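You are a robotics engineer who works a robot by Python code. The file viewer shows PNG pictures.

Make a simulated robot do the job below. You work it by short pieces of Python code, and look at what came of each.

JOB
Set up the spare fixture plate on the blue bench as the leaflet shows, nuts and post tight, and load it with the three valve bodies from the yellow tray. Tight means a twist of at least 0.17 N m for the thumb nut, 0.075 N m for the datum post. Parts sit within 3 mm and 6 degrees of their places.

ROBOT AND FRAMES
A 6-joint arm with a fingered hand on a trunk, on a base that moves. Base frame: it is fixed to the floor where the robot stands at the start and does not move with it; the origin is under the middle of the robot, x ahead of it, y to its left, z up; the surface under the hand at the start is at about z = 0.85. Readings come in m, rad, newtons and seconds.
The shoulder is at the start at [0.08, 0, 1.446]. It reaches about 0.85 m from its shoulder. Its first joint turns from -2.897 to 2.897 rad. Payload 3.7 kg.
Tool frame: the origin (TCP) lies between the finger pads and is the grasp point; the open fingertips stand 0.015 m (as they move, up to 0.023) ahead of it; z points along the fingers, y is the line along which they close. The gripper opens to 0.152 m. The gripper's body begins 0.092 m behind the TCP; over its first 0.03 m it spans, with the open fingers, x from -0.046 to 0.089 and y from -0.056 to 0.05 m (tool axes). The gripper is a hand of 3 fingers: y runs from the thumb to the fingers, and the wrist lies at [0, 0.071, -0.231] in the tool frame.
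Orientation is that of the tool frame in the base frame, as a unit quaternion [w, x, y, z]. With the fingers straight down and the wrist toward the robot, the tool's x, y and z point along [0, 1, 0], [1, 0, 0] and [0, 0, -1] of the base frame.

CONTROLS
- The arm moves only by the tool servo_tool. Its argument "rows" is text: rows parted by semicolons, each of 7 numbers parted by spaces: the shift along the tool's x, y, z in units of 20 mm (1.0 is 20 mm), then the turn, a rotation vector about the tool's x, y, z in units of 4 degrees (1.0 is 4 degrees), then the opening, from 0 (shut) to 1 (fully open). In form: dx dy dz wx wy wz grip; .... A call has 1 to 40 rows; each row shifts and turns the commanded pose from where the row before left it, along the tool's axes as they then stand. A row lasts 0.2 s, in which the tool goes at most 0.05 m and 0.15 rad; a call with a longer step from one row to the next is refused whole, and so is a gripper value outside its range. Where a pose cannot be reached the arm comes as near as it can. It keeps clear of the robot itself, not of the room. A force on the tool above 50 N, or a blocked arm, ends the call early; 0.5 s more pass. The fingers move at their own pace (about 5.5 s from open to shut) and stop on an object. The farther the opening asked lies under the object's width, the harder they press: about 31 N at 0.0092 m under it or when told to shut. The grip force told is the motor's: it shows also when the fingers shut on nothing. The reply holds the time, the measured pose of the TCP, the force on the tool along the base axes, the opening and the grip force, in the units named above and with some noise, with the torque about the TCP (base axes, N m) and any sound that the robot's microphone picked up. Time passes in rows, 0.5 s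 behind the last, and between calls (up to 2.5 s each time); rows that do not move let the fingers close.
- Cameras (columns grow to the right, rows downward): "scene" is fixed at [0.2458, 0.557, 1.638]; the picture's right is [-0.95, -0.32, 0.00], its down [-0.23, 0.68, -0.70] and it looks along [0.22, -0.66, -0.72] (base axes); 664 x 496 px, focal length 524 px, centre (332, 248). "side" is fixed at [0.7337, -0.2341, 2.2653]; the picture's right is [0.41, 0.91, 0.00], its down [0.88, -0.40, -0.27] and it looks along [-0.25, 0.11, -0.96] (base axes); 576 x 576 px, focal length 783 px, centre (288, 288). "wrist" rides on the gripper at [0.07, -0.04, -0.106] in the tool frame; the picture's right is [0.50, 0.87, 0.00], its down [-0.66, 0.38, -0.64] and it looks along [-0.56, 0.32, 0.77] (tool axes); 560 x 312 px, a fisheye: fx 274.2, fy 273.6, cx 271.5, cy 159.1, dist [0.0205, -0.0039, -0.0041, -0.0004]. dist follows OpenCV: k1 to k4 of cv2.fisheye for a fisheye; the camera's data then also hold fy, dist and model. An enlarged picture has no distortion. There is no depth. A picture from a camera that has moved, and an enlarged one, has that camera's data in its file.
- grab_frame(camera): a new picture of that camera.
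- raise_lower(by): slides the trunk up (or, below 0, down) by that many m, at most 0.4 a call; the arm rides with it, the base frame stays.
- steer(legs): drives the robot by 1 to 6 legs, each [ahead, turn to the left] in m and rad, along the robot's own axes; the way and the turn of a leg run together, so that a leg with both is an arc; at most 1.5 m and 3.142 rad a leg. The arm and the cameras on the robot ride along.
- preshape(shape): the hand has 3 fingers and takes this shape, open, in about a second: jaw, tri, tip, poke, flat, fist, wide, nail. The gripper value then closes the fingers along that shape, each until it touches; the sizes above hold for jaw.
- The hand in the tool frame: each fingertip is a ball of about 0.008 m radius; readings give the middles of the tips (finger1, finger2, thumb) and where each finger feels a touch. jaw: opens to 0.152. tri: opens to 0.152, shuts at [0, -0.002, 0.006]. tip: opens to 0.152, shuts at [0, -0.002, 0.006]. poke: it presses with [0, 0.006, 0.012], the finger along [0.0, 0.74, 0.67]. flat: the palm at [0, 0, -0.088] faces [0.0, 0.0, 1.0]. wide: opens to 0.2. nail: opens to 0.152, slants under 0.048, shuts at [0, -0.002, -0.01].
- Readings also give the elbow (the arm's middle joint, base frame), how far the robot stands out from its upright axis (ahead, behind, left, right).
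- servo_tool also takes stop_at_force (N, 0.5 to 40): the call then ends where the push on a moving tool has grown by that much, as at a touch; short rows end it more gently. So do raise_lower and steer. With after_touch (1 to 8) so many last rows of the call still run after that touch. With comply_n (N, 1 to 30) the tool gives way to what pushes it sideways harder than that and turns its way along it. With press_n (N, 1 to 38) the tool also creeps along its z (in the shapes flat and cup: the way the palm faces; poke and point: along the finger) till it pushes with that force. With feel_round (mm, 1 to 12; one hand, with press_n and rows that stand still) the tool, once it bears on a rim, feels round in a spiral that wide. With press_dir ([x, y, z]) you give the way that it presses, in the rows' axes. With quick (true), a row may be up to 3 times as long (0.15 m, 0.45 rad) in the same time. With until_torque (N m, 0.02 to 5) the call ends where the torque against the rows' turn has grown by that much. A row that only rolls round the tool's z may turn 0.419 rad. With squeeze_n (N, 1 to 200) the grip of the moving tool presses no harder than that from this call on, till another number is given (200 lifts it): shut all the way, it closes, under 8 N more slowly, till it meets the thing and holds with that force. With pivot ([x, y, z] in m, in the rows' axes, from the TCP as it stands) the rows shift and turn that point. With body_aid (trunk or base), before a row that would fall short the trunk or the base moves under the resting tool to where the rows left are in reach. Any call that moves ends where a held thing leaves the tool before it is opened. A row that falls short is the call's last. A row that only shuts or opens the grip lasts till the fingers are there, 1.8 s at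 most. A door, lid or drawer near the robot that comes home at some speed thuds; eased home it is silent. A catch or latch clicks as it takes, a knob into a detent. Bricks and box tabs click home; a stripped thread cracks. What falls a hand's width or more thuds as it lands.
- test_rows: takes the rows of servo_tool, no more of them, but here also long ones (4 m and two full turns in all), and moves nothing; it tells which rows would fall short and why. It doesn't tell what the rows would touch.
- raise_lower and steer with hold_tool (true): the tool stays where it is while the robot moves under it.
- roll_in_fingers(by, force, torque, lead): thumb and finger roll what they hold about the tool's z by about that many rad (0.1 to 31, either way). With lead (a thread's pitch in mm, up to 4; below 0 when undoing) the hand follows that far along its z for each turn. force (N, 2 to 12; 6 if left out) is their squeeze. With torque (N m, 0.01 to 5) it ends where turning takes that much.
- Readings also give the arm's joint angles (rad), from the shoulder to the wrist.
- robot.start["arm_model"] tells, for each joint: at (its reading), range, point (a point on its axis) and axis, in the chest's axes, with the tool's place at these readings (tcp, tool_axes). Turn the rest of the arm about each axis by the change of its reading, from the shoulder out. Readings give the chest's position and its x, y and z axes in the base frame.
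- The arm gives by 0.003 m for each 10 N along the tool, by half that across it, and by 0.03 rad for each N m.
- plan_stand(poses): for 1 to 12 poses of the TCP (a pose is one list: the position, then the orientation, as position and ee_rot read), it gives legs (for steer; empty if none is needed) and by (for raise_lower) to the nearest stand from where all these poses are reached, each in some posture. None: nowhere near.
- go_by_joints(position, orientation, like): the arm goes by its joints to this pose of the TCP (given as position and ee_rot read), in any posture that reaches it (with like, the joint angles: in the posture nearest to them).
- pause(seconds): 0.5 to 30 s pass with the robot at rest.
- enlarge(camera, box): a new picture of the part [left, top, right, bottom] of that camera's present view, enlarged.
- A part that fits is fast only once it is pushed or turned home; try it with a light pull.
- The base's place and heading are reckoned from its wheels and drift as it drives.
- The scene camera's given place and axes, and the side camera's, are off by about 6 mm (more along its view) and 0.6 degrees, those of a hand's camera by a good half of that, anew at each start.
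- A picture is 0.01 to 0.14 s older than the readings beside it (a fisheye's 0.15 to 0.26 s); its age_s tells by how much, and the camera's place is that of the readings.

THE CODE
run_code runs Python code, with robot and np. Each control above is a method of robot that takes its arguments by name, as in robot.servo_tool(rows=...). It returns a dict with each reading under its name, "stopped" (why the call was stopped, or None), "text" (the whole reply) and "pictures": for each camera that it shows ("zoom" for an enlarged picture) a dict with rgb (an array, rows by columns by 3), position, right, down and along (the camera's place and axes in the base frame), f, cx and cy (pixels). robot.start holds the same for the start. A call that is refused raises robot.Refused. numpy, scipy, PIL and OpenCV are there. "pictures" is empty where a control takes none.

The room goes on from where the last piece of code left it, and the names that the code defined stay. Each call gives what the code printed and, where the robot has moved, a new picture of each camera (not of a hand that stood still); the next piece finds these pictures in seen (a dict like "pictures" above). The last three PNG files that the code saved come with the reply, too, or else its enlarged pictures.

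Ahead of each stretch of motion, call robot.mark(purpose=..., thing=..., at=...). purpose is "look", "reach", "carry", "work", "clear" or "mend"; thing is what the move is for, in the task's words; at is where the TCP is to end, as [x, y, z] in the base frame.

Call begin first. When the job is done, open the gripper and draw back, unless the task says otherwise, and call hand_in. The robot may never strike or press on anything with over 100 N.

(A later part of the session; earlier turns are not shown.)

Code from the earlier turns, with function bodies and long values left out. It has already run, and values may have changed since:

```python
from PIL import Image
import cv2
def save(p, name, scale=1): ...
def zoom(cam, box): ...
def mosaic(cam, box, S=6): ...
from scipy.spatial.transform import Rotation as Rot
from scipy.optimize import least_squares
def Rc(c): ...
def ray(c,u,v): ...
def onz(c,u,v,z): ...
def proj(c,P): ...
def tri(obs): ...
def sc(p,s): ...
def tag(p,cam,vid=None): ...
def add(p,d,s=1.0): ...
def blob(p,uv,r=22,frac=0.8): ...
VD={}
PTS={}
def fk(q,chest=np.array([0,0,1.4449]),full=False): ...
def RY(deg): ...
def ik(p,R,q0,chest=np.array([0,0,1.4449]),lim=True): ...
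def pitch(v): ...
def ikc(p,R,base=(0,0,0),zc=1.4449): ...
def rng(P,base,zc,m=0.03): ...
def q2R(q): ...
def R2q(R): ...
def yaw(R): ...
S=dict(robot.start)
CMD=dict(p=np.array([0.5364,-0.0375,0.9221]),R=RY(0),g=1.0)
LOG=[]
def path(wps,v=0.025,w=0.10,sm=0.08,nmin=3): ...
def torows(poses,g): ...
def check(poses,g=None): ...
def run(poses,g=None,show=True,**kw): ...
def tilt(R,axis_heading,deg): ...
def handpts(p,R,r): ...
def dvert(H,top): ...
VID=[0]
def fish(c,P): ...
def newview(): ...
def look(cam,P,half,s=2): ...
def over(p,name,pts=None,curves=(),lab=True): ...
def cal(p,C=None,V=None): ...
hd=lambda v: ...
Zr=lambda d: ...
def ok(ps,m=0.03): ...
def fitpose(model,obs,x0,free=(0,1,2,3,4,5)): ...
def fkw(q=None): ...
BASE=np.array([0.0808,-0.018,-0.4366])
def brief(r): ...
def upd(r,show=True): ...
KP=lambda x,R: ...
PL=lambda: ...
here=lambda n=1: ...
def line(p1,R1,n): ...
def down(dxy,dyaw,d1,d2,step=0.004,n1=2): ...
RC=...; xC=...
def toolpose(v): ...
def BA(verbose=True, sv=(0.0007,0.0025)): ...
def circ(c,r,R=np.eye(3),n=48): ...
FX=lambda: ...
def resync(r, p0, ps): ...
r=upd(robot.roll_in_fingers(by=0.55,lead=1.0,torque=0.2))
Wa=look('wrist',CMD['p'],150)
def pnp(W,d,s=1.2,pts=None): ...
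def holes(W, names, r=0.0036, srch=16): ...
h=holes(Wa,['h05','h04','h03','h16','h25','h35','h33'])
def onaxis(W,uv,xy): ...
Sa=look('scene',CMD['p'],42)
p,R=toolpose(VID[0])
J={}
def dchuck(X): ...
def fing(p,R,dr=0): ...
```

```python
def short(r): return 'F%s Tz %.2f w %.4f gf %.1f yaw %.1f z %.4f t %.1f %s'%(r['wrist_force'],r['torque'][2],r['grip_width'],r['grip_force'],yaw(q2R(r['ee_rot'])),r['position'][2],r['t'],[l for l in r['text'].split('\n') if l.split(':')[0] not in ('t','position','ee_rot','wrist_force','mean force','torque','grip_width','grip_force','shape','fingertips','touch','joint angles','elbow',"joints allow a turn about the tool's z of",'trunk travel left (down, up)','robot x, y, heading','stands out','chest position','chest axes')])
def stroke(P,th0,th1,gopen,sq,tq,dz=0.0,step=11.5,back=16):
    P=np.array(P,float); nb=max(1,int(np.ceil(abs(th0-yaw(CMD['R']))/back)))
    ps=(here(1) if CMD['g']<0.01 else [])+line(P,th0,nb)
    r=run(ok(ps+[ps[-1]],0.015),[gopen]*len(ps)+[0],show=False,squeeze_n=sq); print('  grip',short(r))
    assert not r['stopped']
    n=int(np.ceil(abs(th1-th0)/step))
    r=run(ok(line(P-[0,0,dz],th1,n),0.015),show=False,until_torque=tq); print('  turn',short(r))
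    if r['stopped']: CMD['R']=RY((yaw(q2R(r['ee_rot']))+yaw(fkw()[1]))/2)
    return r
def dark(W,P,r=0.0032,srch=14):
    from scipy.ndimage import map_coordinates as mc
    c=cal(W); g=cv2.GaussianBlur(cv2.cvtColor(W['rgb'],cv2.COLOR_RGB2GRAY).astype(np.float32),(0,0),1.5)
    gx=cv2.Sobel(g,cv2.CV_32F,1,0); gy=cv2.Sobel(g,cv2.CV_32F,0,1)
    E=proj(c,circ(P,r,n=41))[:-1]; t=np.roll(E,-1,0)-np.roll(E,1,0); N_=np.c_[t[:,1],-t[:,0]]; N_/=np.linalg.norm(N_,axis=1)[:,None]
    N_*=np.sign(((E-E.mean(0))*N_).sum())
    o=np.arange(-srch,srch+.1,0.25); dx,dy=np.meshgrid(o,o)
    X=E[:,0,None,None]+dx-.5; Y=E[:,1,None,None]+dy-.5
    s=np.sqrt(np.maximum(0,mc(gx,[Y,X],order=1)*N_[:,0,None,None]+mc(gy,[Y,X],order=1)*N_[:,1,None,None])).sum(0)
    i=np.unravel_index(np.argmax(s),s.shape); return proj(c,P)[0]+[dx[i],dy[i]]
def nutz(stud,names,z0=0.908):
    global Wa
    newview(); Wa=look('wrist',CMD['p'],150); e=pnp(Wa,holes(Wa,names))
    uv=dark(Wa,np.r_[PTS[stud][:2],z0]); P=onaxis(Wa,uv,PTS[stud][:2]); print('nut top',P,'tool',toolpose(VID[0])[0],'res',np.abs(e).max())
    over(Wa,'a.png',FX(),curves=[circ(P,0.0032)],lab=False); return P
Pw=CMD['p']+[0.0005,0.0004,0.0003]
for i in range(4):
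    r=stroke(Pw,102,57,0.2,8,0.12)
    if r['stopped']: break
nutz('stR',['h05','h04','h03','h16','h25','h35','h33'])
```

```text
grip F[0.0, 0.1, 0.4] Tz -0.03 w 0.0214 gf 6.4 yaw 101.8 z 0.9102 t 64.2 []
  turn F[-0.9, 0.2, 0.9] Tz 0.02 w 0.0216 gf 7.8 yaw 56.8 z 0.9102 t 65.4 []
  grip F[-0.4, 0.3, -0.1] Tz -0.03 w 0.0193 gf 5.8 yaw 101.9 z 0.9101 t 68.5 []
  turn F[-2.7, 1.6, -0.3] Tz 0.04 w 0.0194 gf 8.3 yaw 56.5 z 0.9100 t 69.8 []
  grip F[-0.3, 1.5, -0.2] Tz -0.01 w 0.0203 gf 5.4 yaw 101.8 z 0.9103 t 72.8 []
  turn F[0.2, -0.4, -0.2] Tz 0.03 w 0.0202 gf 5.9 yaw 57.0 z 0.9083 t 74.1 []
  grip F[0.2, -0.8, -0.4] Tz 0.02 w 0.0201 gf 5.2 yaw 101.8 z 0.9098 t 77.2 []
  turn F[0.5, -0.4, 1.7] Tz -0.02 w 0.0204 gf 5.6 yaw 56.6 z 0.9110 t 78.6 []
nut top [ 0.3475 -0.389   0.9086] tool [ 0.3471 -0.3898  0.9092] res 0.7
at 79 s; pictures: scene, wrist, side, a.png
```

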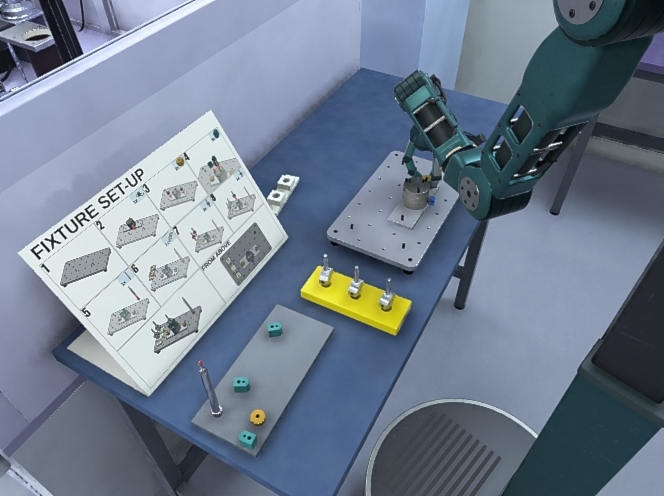

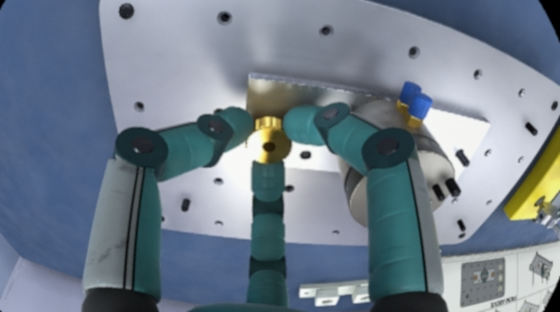

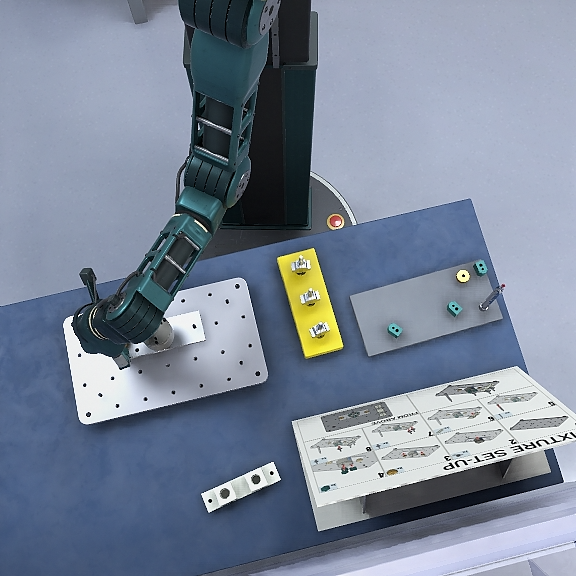

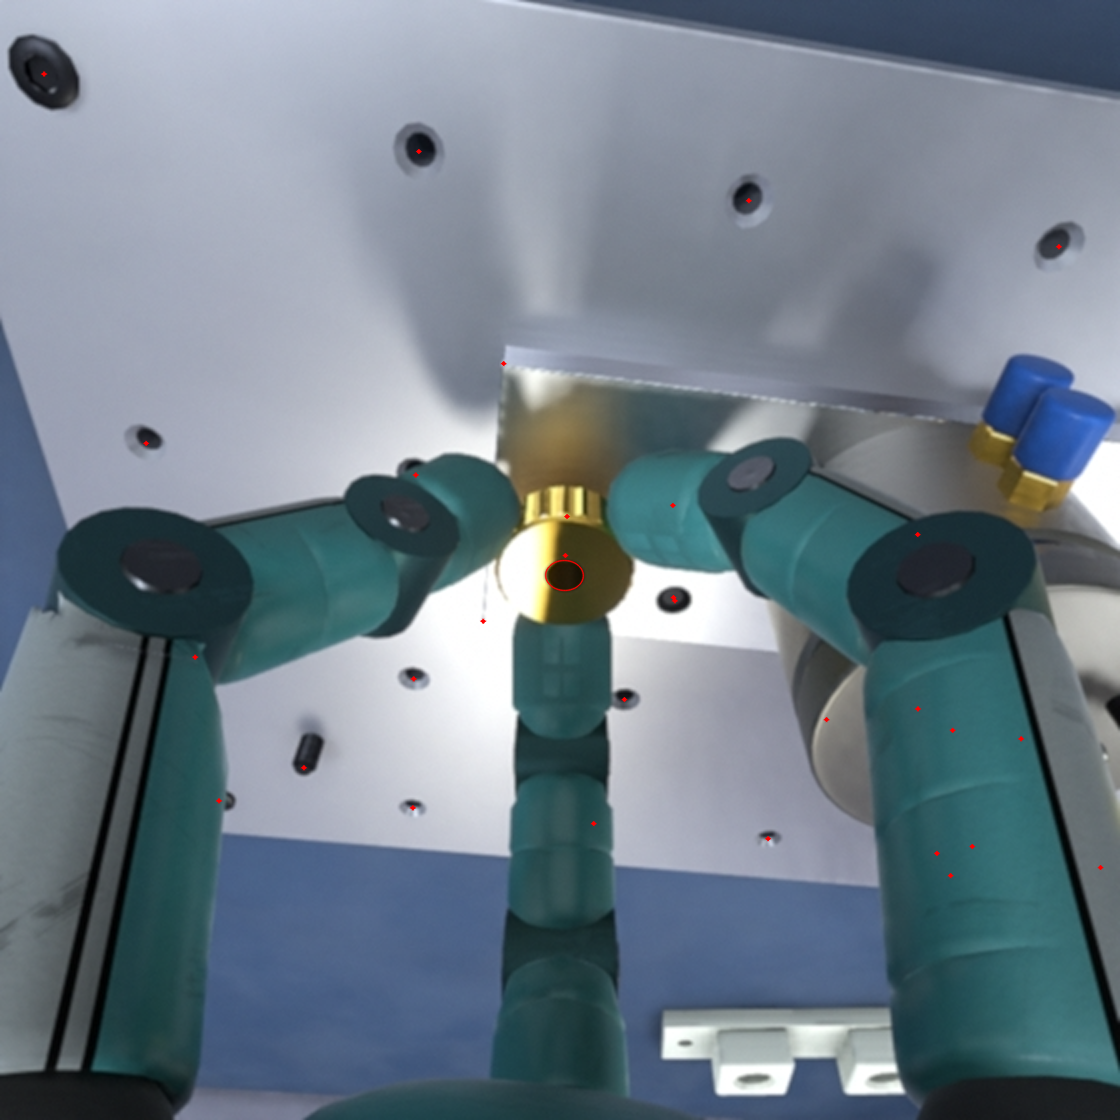

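```python
dv=lambda a:np.array([np.cos(np.radians(a)),np.sin(np.radians(a)),0])
def spinloop(C,th,rf=0.025,D0=0.017,arcs=None,n=5,start=0):
    arcs=arcs or [(32,-32)]*3; out=[]
    for k in range(3):
        kk=(k+start)%3; a=th-60+120*kk
        for psi in np.linspace(*arcs[kk],n+1):
            D=D0+0.0005*(psi/30)**2
            out.append((np.array(C)-(rf*dv(a)+D*dv(a+180+psi)),RY(th)))
    return out
Cw=Pw+[-0.0004,0,-0.0008]
lp=spinloop(Cw,79.5)
print('clear',min(dchuck(fing(p,R,0.002)).min() for p,R in lp))
r=run(ok(here(1)+line(Cw,79.5,2)+line(Cw,79.5,1)+[((Cw+lp[0][0])/2,lp[0][1])]+lp+[((Cw+lp[0][0])/2,lp[0][1])]),0.229)
nutz('stR',['h05','h04','h03','h16','h26','h34'])
```

```text
clear 0.016406849439350158
{'t': 84.7, 'position': [0.3404, -0.3858, 0.9092], 'wrist_force': [-0.4, 0.1, 0.4], 'torque': [-0.02, 0.03, 0.0], 'grip_width': 0.0345, 'grip_force': 0.0, 'fingertips': [[0.0213, 0.0125, 0.006], [-0.0221, 0.0129, 0.006], [-0.0003, -0.0254, 0.0071]]}
>> yaw 79.45 z [0. 0.] | cmd [ 0.3411 -0.3861  0.9094] 79.50 | err mm [-0.7  0.3 -0.2] fk [ 0.3 -0.4 -0.1] chest z 1.4452
nut top [ 0.3476 -0.3891  0.9086] tool [ 0.3401 -0.3853  0.9084] res 16.7
at 85 s; pictures: scene, wrist, side, a.png
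```

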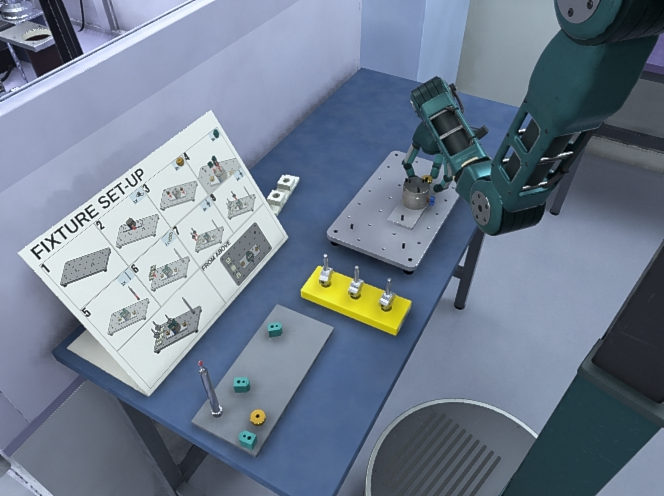

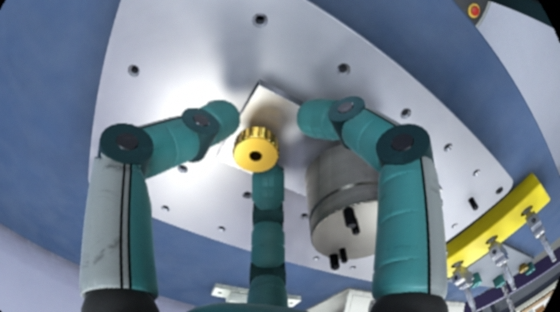

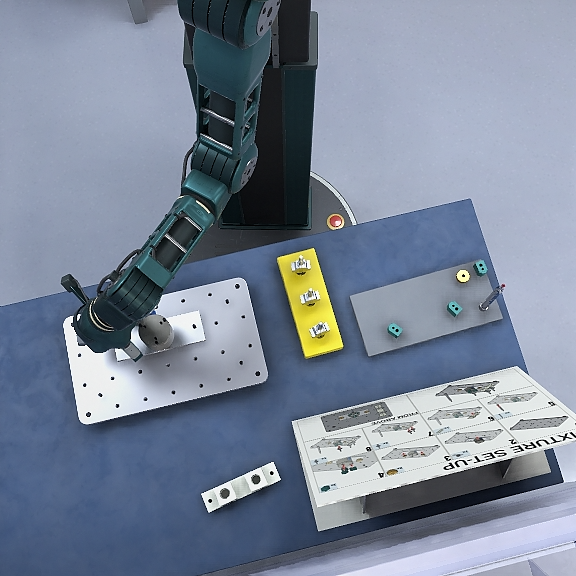

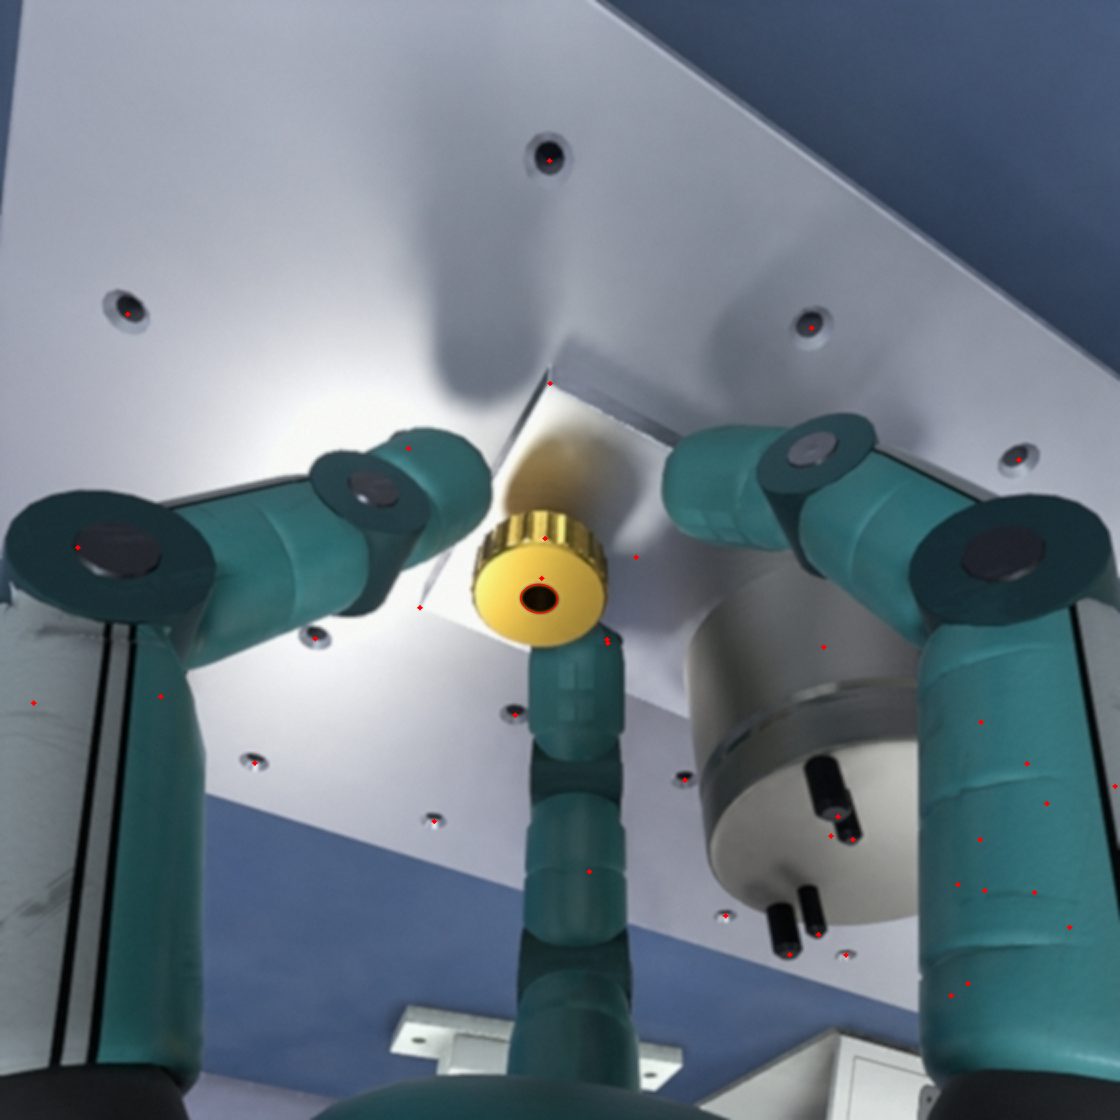

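```python
Sa_old=Sa
Sn=look('scene',np.array([0.3474,-0.3892,0.9099]),42); print(Sn['cx'],Sa_old['cx'],Sn['cy'],Sa_old['cy'])
a=Sa_old['rgb'][450:590,590:750]; b=Sn['rgb'][450:590,590:750]
Image.fromarray(np.hstack([a,b])).resize((1600,700),Image.BICUBIC).save('a.png')
def topedge(im):
    y=im[455:495,650:690].astype(float); s=(y[...,0]-y[...,2]).mean(1); print(np.round(s[8:24]))
topedge(Sa_old['rgb']); topedge(Sn['rgb'])
Wz=look('wrist',np.r_[PTS['stR'][:2],0.903],45); save(Wz,'b.png')
Dz=look('side',np.r_[PTS['stR'][:2],0.903],48); save(Dz,'c.png')
```

```text
-458.0 -458.0 1334.4 1334.4
[-33. -34. -33. -32. -28. -22.  -9.   4.  23.  36.  52.  60.  69.  72.  75.  76.]
[-33. -33. -33. -33. -33. -32. -28. -22.  -9.   4.  22.  35.  51.  59.  67.  71.]
at 85 s; pictures: a.png, b.png, c.png
```

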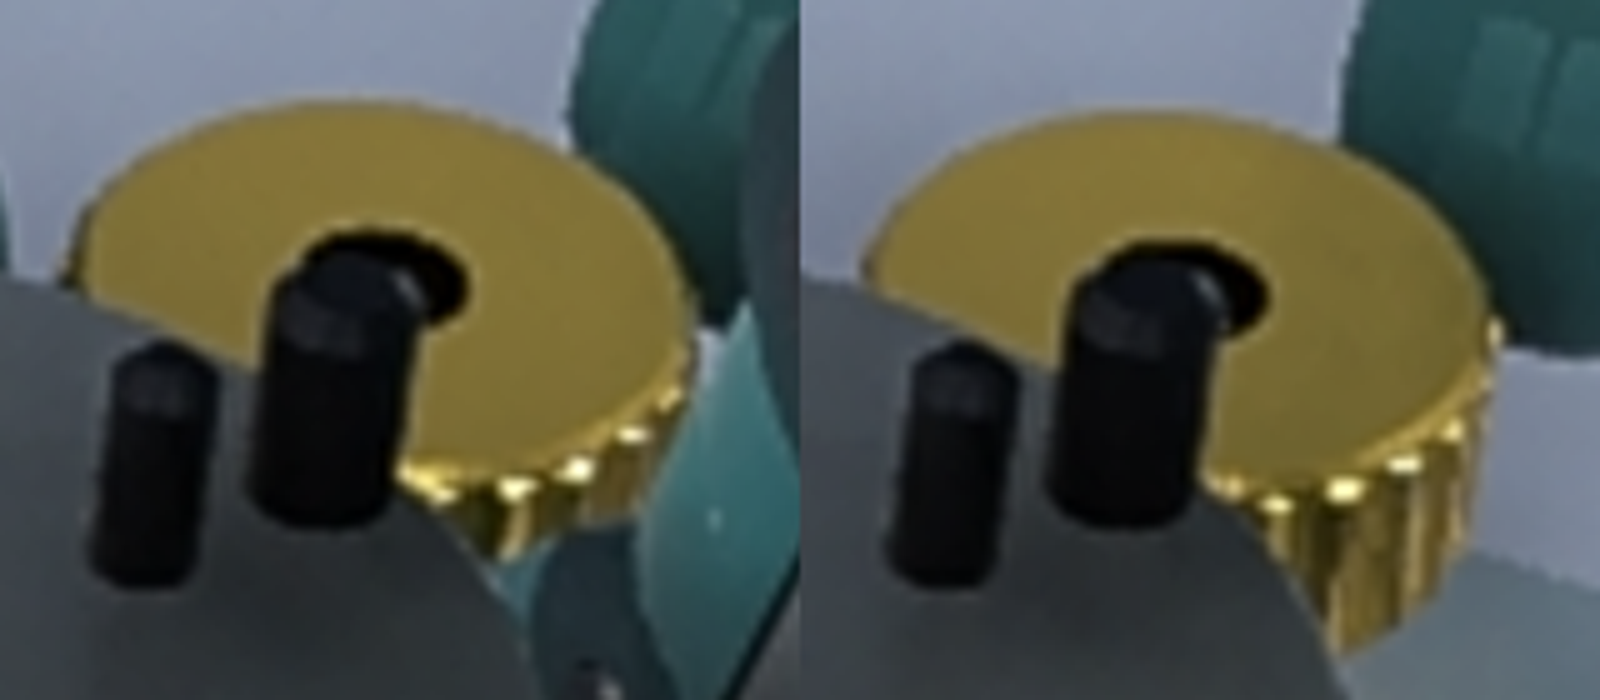

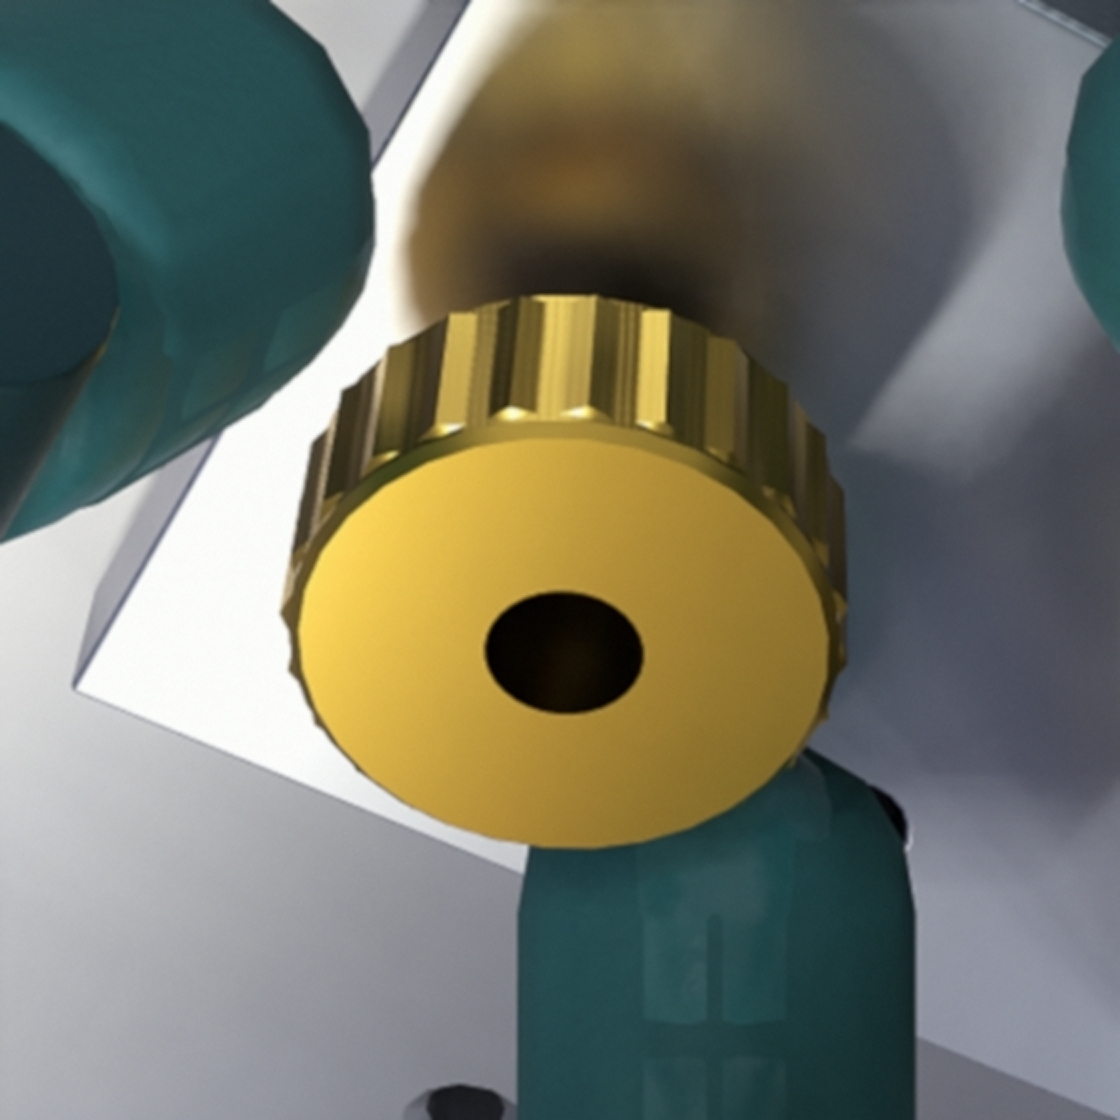

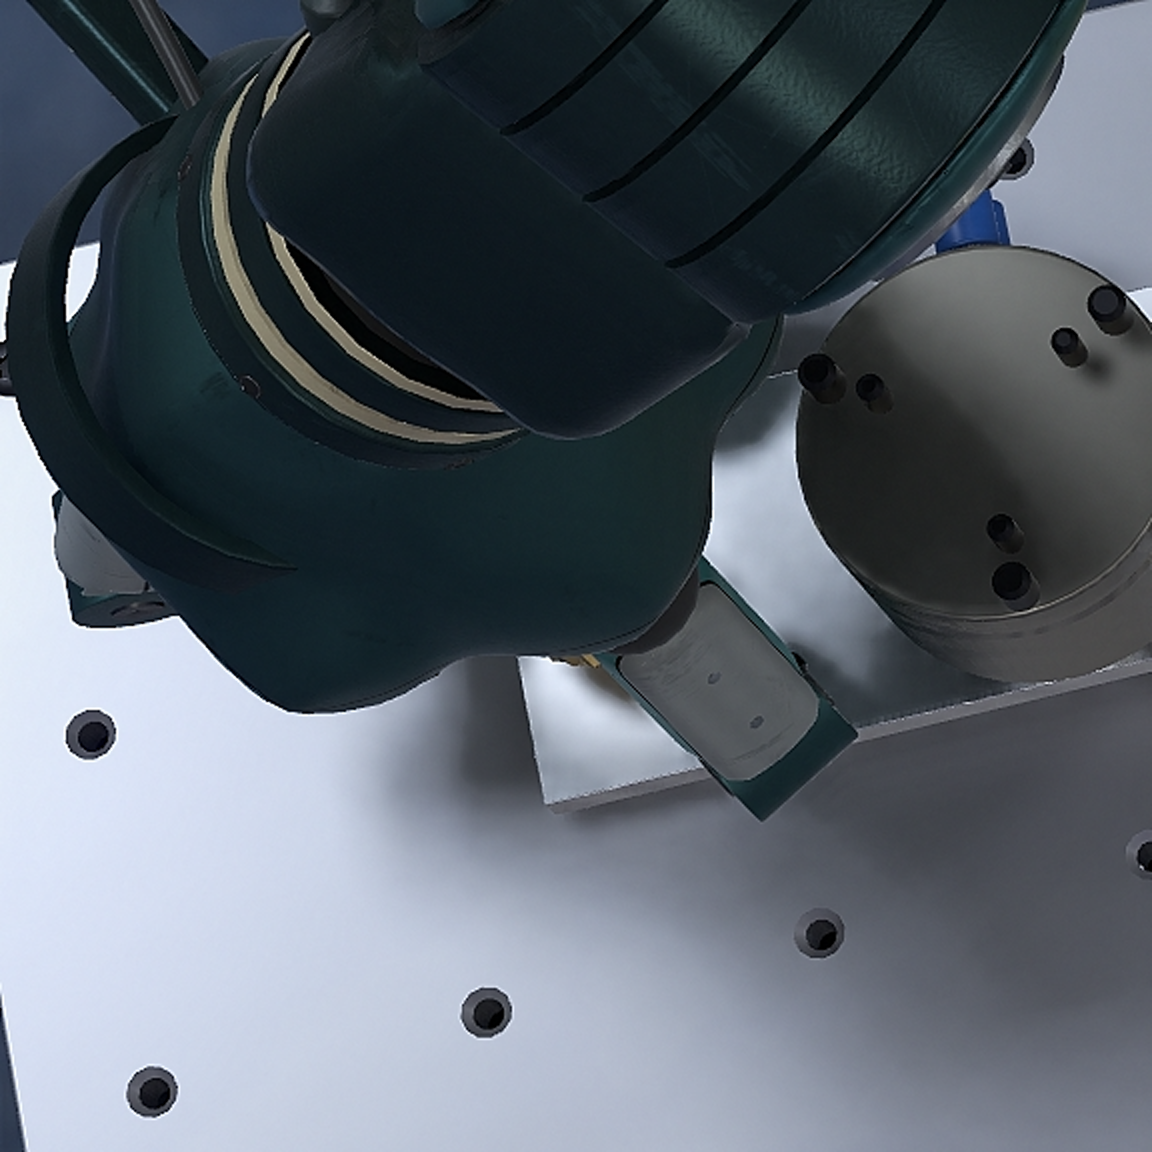

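```python
def edgepos(im,box=(455,495,650,690)):
    y=im[box[0]:box[1],box[2]:box[3]].astype(float); s=y[...,0]-y[...,2]
    lo=np.median(s[:4],0); hi=np.median(s[-6:-2],0); return box[0]+np.mean(np.sum(1-np.clip((s[:-2]-lo)/(hi-lo),0,1),0))
PS=np.array([0.3474,-0.3892,0.9099]); e0=edgepos(Sa_old['rgb'])
def sunk(): 
    global Sn
    Sn=look('scene',PS,42); return (edgepos(Sn['rgb'])-e0)/4.3
print(sunk())
lp=spinloop(Cw,79.5,D0=0.0153,n=6)
for seg in (lp[0:4],lp[4:11],lp[11:18]):
    r=run(ok(seg),0.229,show=False); print(short(r),r.get('touch'),r['fingertips'],'sunk %.2f'%sunk())
    if np.linalg.norm(r['wrist_force'])>14: break
Image.fromarray(Sn['rgb'][420:620,560:780]).resize((880,800),Image.BICUBIC).save('a.png')
```

```text
0.4694795525894897
F[1.9, 1.8, -0.1] Tz 0.04 w 0.0350 gf 0.1 yaw 79.6 z 0.9081 t 86.0 [] [None, [-0.0199, 0.0093, 0.0069], None] [[0.0213, 0.0125, 0.006], [-0.024, 0.0146, 0.0068], [-0.0006, -0.0256, 0.0063]] sunk 0.44
F[-2.6, 0.6, 0.9] Tz -0.01 w 0.0353 gf 0.0 yaw 79.4 z 0.9098 t 88.5 [] [[0.0179, 0.0109, 0.0073], None, None] [[0.022, 0.0131, 0.0065], [-0.0227, 0.0127, 0.0059], [-0.0006, -0.0256, 0.0063]] sunk 0.25
F[0.8, -1.6, -0.4] Tz 0.04 w 0.0351 gf 0.1 yaw 79.6 z 0.9075 t 90.4 [] [None, None, [0.001, -0.0197, 0.006]] [[0.022, 0.013, 0.0057], [-0.0227, 0.0127, 0.0059], [0.0003, -0.0277, 0.0054]] sunk 0.42
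at 90 s; pictures: scene, wrist, side, a.png
```

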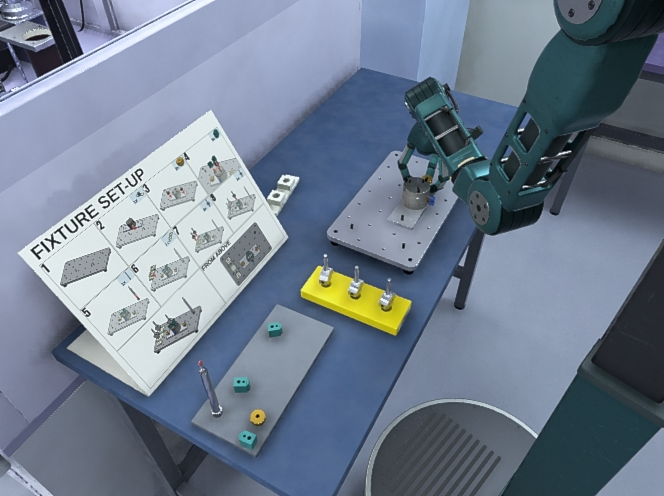

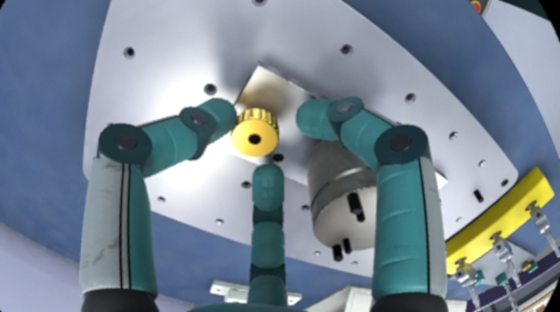

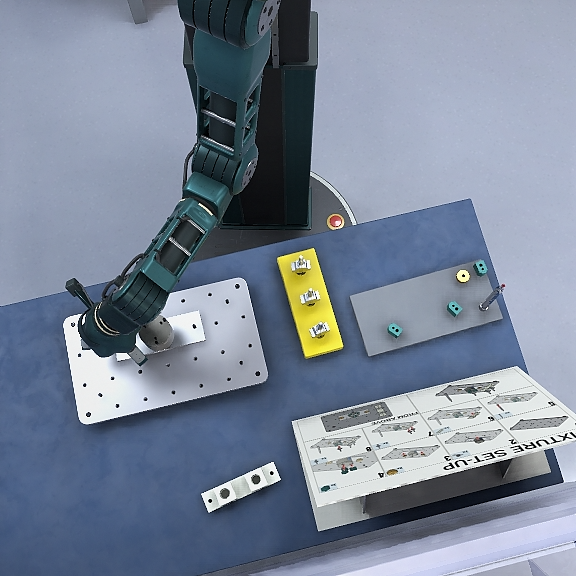

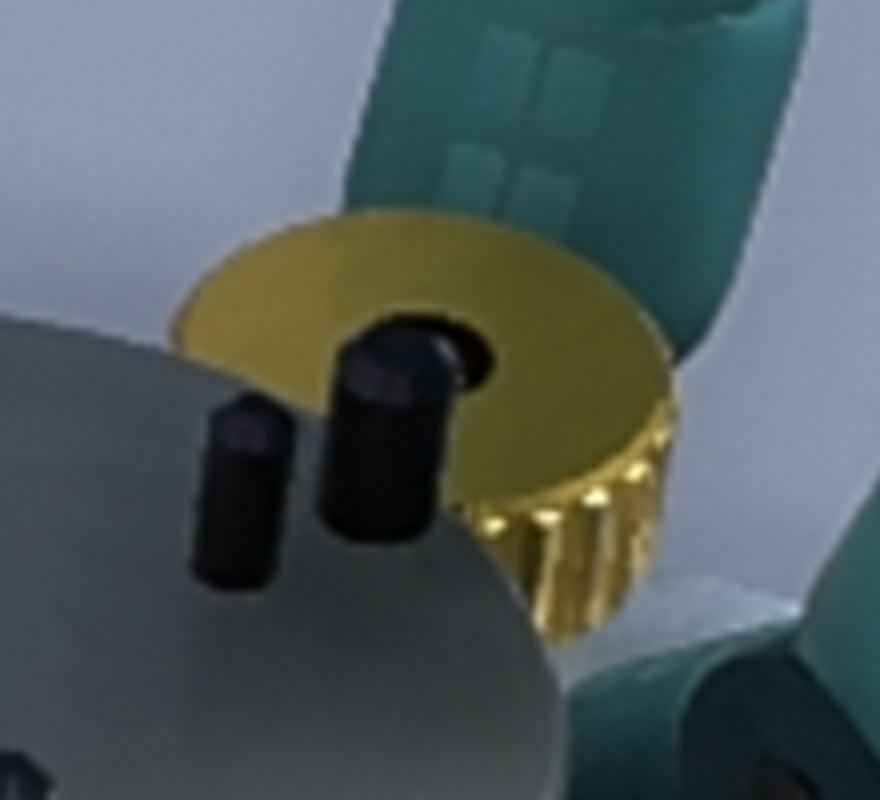

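```python
lp=spinloop(Cw,79.5,rf=0.0285,D0=0.0175,n=6,arcs=[(30,-30)]*3)
print('clear',min(dchuck(fing(p,R,0.0)).min() for p,R in lp))
for seg in (lp[0:4],lp[4:11],lp[11:18]):
    r=run(ok(seg),0.19,show=False); print(short(r),r.get('touch'),r['fingertips'],'sunk %.2f'%sunk())
    if np.linalg.norm(r['wrist_force'])>14: break
Image.fromarray(Sn['rgb'][420:620,560:780]).resize((880,800),Image.BICUBIC).save('a.png')
```

```text
clear 0.014130719103377768
F[4.4, 4.0, 0.1] Tz 0.02 w 0.0292 gf 0.1 yaw 79.7 z 0.9077 t 92.4 ['stopped in row 4: the held thing left the tool; the commanded pose is now the measured one'] [None, [-0.0176, 0.0093, 0.0073], None] [[0.0203, 0.0104, 0.0053], [-0.0238, 0.0122, 0.0074], [-0.0004, -0.0235, 0.0063]] sunk 0.56
F[-4.1, 1.6, 0.8] Tz 0.04 w 0.0281 gf 0.0 yaw 79.8 z 0.9093 t 94.3 [] [[0.0158, 0.0097, 0.0069], None, None] [[0.0224, 0.0128, 0.006], [-0.0167, 0.0103, 0.005], [-0.0004, -0.0235, 0.0063]] sunk 0.27
F[2.4, -7.0, 0.4] Tz 0.06 w 0.0302 gf 0.0 yaw 79.8 z 0.9079 t 96.2 [] [None, None, [-0.0011, -0.0196, 0.007]] [[0.0192, 0.0109, 0.0059], [-0.0191, 0.0114, 0.0061], [0.0, -0.026, 0.0076]] sunk 0.81
at 96 s; pictures: scene, wrist, side, a.png
```

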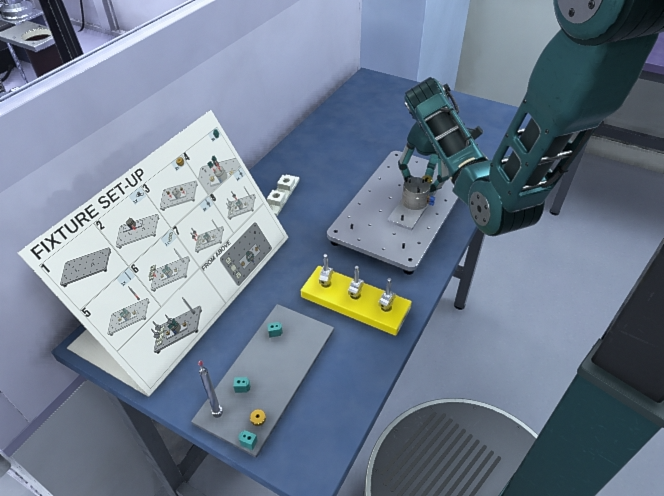

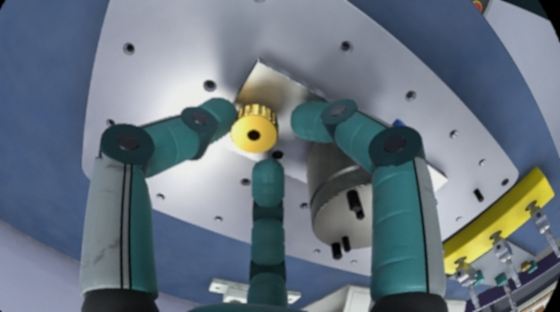

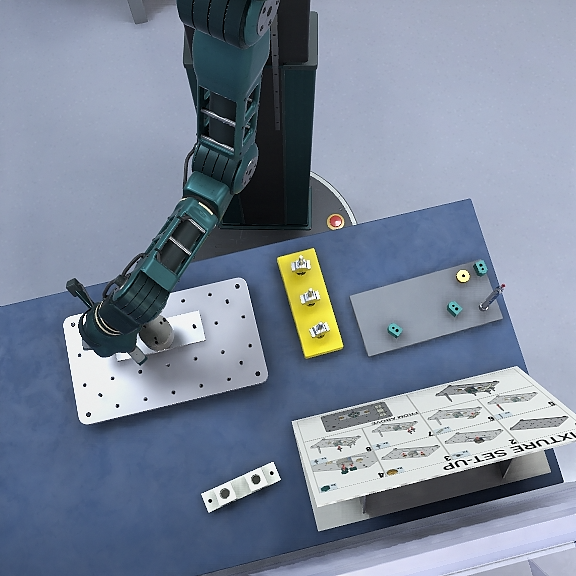

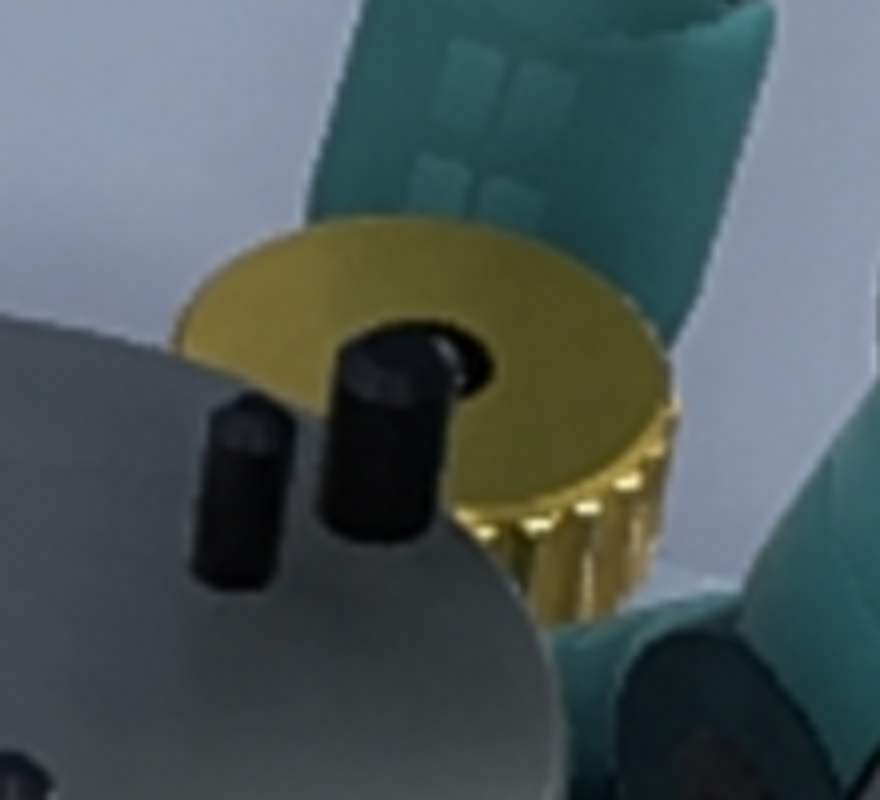

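```python
r=run(ok(line(Cw,90,2)+[(Cw,RY(102))]),0.21)
print('sunk',sunk())
nutz('stR',['h05','h04','h03','h16','h26','h15'])
```

```text
{'t': 97.3, 'position': [0.3476, -0.3876, 0.9095], 'wrist_force': [0.9, -0.4, 0.2], 'torque': [-0.01, 0.0, 0.02], 'grip_width': 0.0324, 'grip_force': 0.2, 'fingertips': [[0.0217, 0.0122, 0.0058], [-0.021, 0.0125, 0.0064], [0.0003, -0.0194, 0.0046]]}
>> yaw 102.17 z [0.0014 0.0062] | cmd [ 0.3475 -0.3888  0.9094] 102.00 | err mm [0.1 1.2 0.1] fk [ 0.2  0.1 -0.3] chest z 1.4459
sunk 0.7263407566606369
nut top [ 0.347  -0.3882  0.9093] tool [ 0.3475 -0.387   0.9064] res 12.9
at 97 s; pictures: scene, wrist, side, a.png
```

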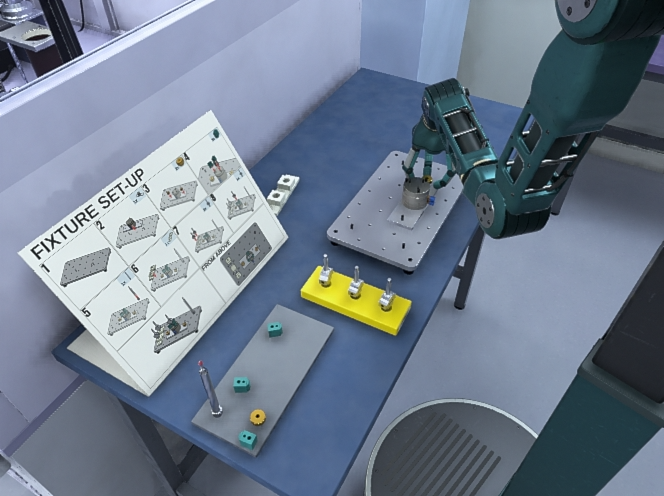

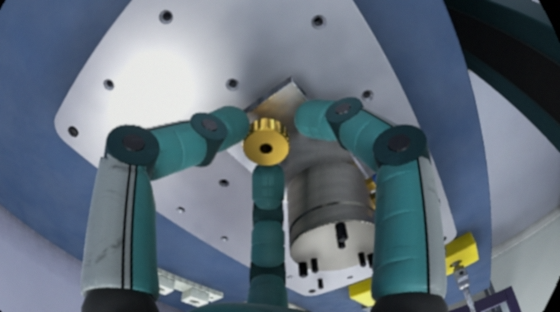

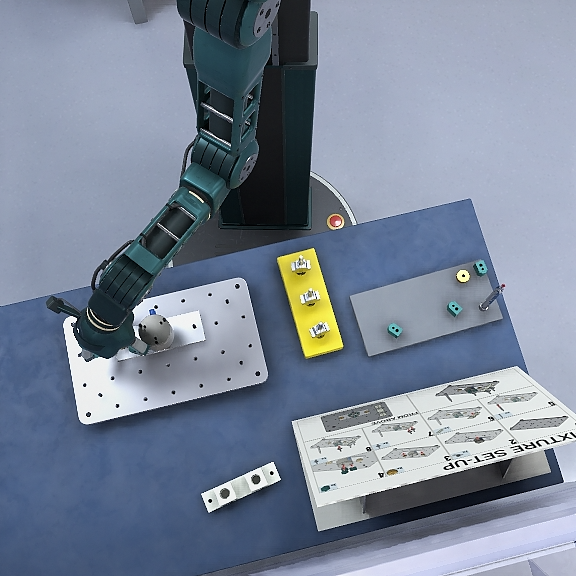

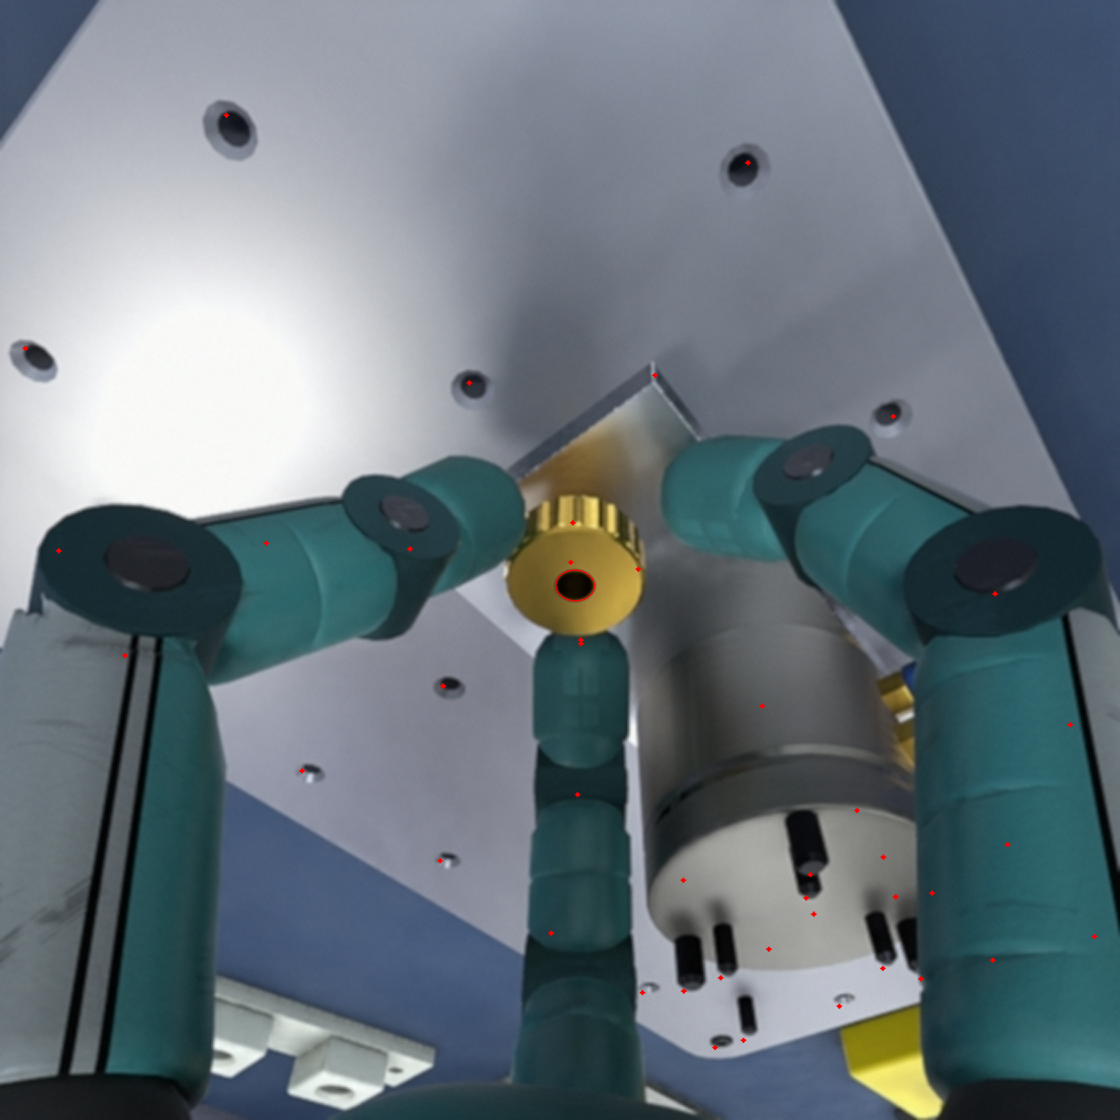

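```python
def pnp(W,d,s=1.2,pts=None):
    pts=PTS if pts is None else pts; d=dict(d); v=W['vid']
    while True:
        P=np.array([pts[n] for n in d]); UV=np.array([d[n] for n in d],float)
        def f(x): return np.r_[((proj(cal(W,V={v:x}),P)-UV)/s).ravel(),x/np.array([.001]*3+[.003]*3)]
        s_=least_squares(f,np.zeros(6),x_scale=0.001); e=np.linalg.norm(s_.fun[:-6].reshape(-1,2),axis=1)*s
        if e.max()<2.5 or len(d)<=4: break
        d.pop(list(d)[int(np.argmax(e))])
    VD[v]=s_.x; pnp.used=d
    return np.round(e,1)
def syncR():
    CMD['R']=Rot.from_matrix([q2R(S['ee_rot']),fkw()[1]]).mean().as_matrix()
syncR(); CMD['p']=CMD['p']+[0.0003,0.0009,0.0003]
z=0.9092
for i in range(14):
    z=max(0.9084,z-0.000125)
    r=stroke([Cw[0]+0.0002,Cw[1]+0.0002,z],102,57,0.2,8,0.11)
    print(i,'sunk %.2f'%sunk())
    if r['stopped']: break
```

```text
grip F[0.4, -1.1, -0.5] Tz -0.02 w 0.0201 gf 8.2 yaw 102.2 z 0.9077 t 99.3 []
  turn F[0.0, 0.7, -0.5] Tz 0.02 w 0.0199 gf 8.2 yaw 56.9 z 0.9077 t 100.5 []
0 sunk 1.02
  grip F[-0.2, 0.3, 0.5] Tz 0.01 w 0.0180 gf 5.7 yaw 101.8 z 0.9075 t 103.5 []
  turn F[1.8, 0.8, 0.4] Tz 0.03 w 0.0180 gf 7.4 yaw 57.1 z 0.9074 t 105.0 []
1 sunk 1.16
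  grip F[0.7, -2.2, -0.1] Tz 0.00 w 0.0191 gf 8.3 yaw 101.7 z 0.9086 t 108.2 []
  turn F[0.2, 0.2, 0.8] Tz -0.01 w 0.0188 gf 7.6 yaw 56.9 z 0.9088 t 109.6 []
2 sunk 1.31
  grip F[-0.6, -1.6, 2.7] Tz 0.03 w 0.0173 gf 8.0 yaw 102.1 z 0.9091 t 113.5 []
  turn F[0.8, -0.1, 0.3] Tz 0.00 w 0.0189 gf 8.3 yaw 56.9 z 0.9075 t 114.8 []
3 sunk 1.44
  grip F[-0.4, -0.7, -0.2] Tz -0.01 w 0.0192 gf 5.2 yaw 101.9 z 0.9072 t 117.9 []
  turn F[2.3, -0.6, -0.1] Tz 0.03 w 0.0187 gf 7.8 yaw 56.9 z 0.9065 t 119.2 []
4 sunk 1.55
  grip F[0.9, 0.8, 0.3] Tz 0.01 w 0.0214 gf 5.8 yaw 102.0 z 0.9071 t 122.3 []
  turn F[2.4, 1.4, -0.2] Tz 0.03 w 0.0214 gf 6.3 yaw 57.0 z 0.9074 t 124.2 []
5 sunk 1.67
  grip F[1.0, -0.3, 0.5] Tz -0.01 w 0.0211 gf 5.6 yaw 101.9 z 0.9075 t 127.5 []
  turn F[1.2, 0.4, 0.4] Tz 0.05 w 0.0199 gf 7.4 yaw 56.9 z 0.9085 t 128.8 []
6 sunk 1.81
  grip F[1.5, -0.4, 0.3] Tz -0.01 w 0.0199 gf 5.9 yaw 101.9 z 0.9081 t 131.9 []
  turn F[1.4, 0.7, 0.2] Tz 0.02 w 0.0197 gf 5.8 yaw 56.9 z 0.9081 t 133.2 []
7 sunk 1.90
  grip F[0.8, -0.2, 1.0] Tz 0.01 w 0.0197 gf 5.8 yaw 102.1 z 0.9084 t 136.4 []
  turn F[1.8, 1.7, -0.4] Tz 0.05 w 0.0195 gf 7.7 yaw 56.6 z 0.9082 t 137.7 []
8 sunk 2.00
  grip F[-1.1, -2.7, 0.2] Tz 0.00 w 0.0194 gf 7.9 yaw 101.7 z 0.9084 t 141.9 []
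  turn F[-0.7, -1.8, -0.3] Tz 0.03 w 0.0188 gf 7.9 yaw 57.1 z 0.9083 t 143.2 []
9 sunk 2.14
  grip F[1.1, -1.1, -1.1] Tz 0.00 w 0.0207 gf 5.7 yaw 102.1 z 0.9079 t 146.4 []
  turn F[2.7, -0.9, 0.3] Tz 0.02 w 0.0195 gf 7.9 yaw 56.8 z 0.9080 t 147.7 []
10 sunk 2.26
  grip F[0.6, -0.5, -0.7] Tz 0.00 w 0.0219 gf 8.1 yaw 101.8 z 0.9096 t 151.0 []
  turn F[2.0, 1.4, 0.7] Tz 0.01 w 0.0224 gf 8.0 yaw 56.9 z 0.9073 t 152.5 []
11 sunk 2.38
  grip F[-0.4, 0.2, 0.0] Tz 0.04 w 0.0213 gf 8.4 yaw 101.8 z 0.9075 t 155.7 []
  turn F[2.0, 1.7, 0.2] Tz -0.01 w 0.0207 gf 8.2 yaw 57.0 z 0.9073 t 157.0 []
12 sunk 2.47
  grip F[-1.0, 0.7, 0.0] Tz 0.01 w 0.0219 gf 8.4 yaw 101.8 z 0.9068 t 160.1 []
  turn F[2.5, 0.5, 0.2] Tz 0.03 w 0.0219 gf 7.9 yaw 56.9 z 0.9078 t 161.3 []
13 sunk 2.62
at 161 s; pictures: scene, wrist, side, 241_zoom.png, 244_zoom.png, 247_zoom.png
```

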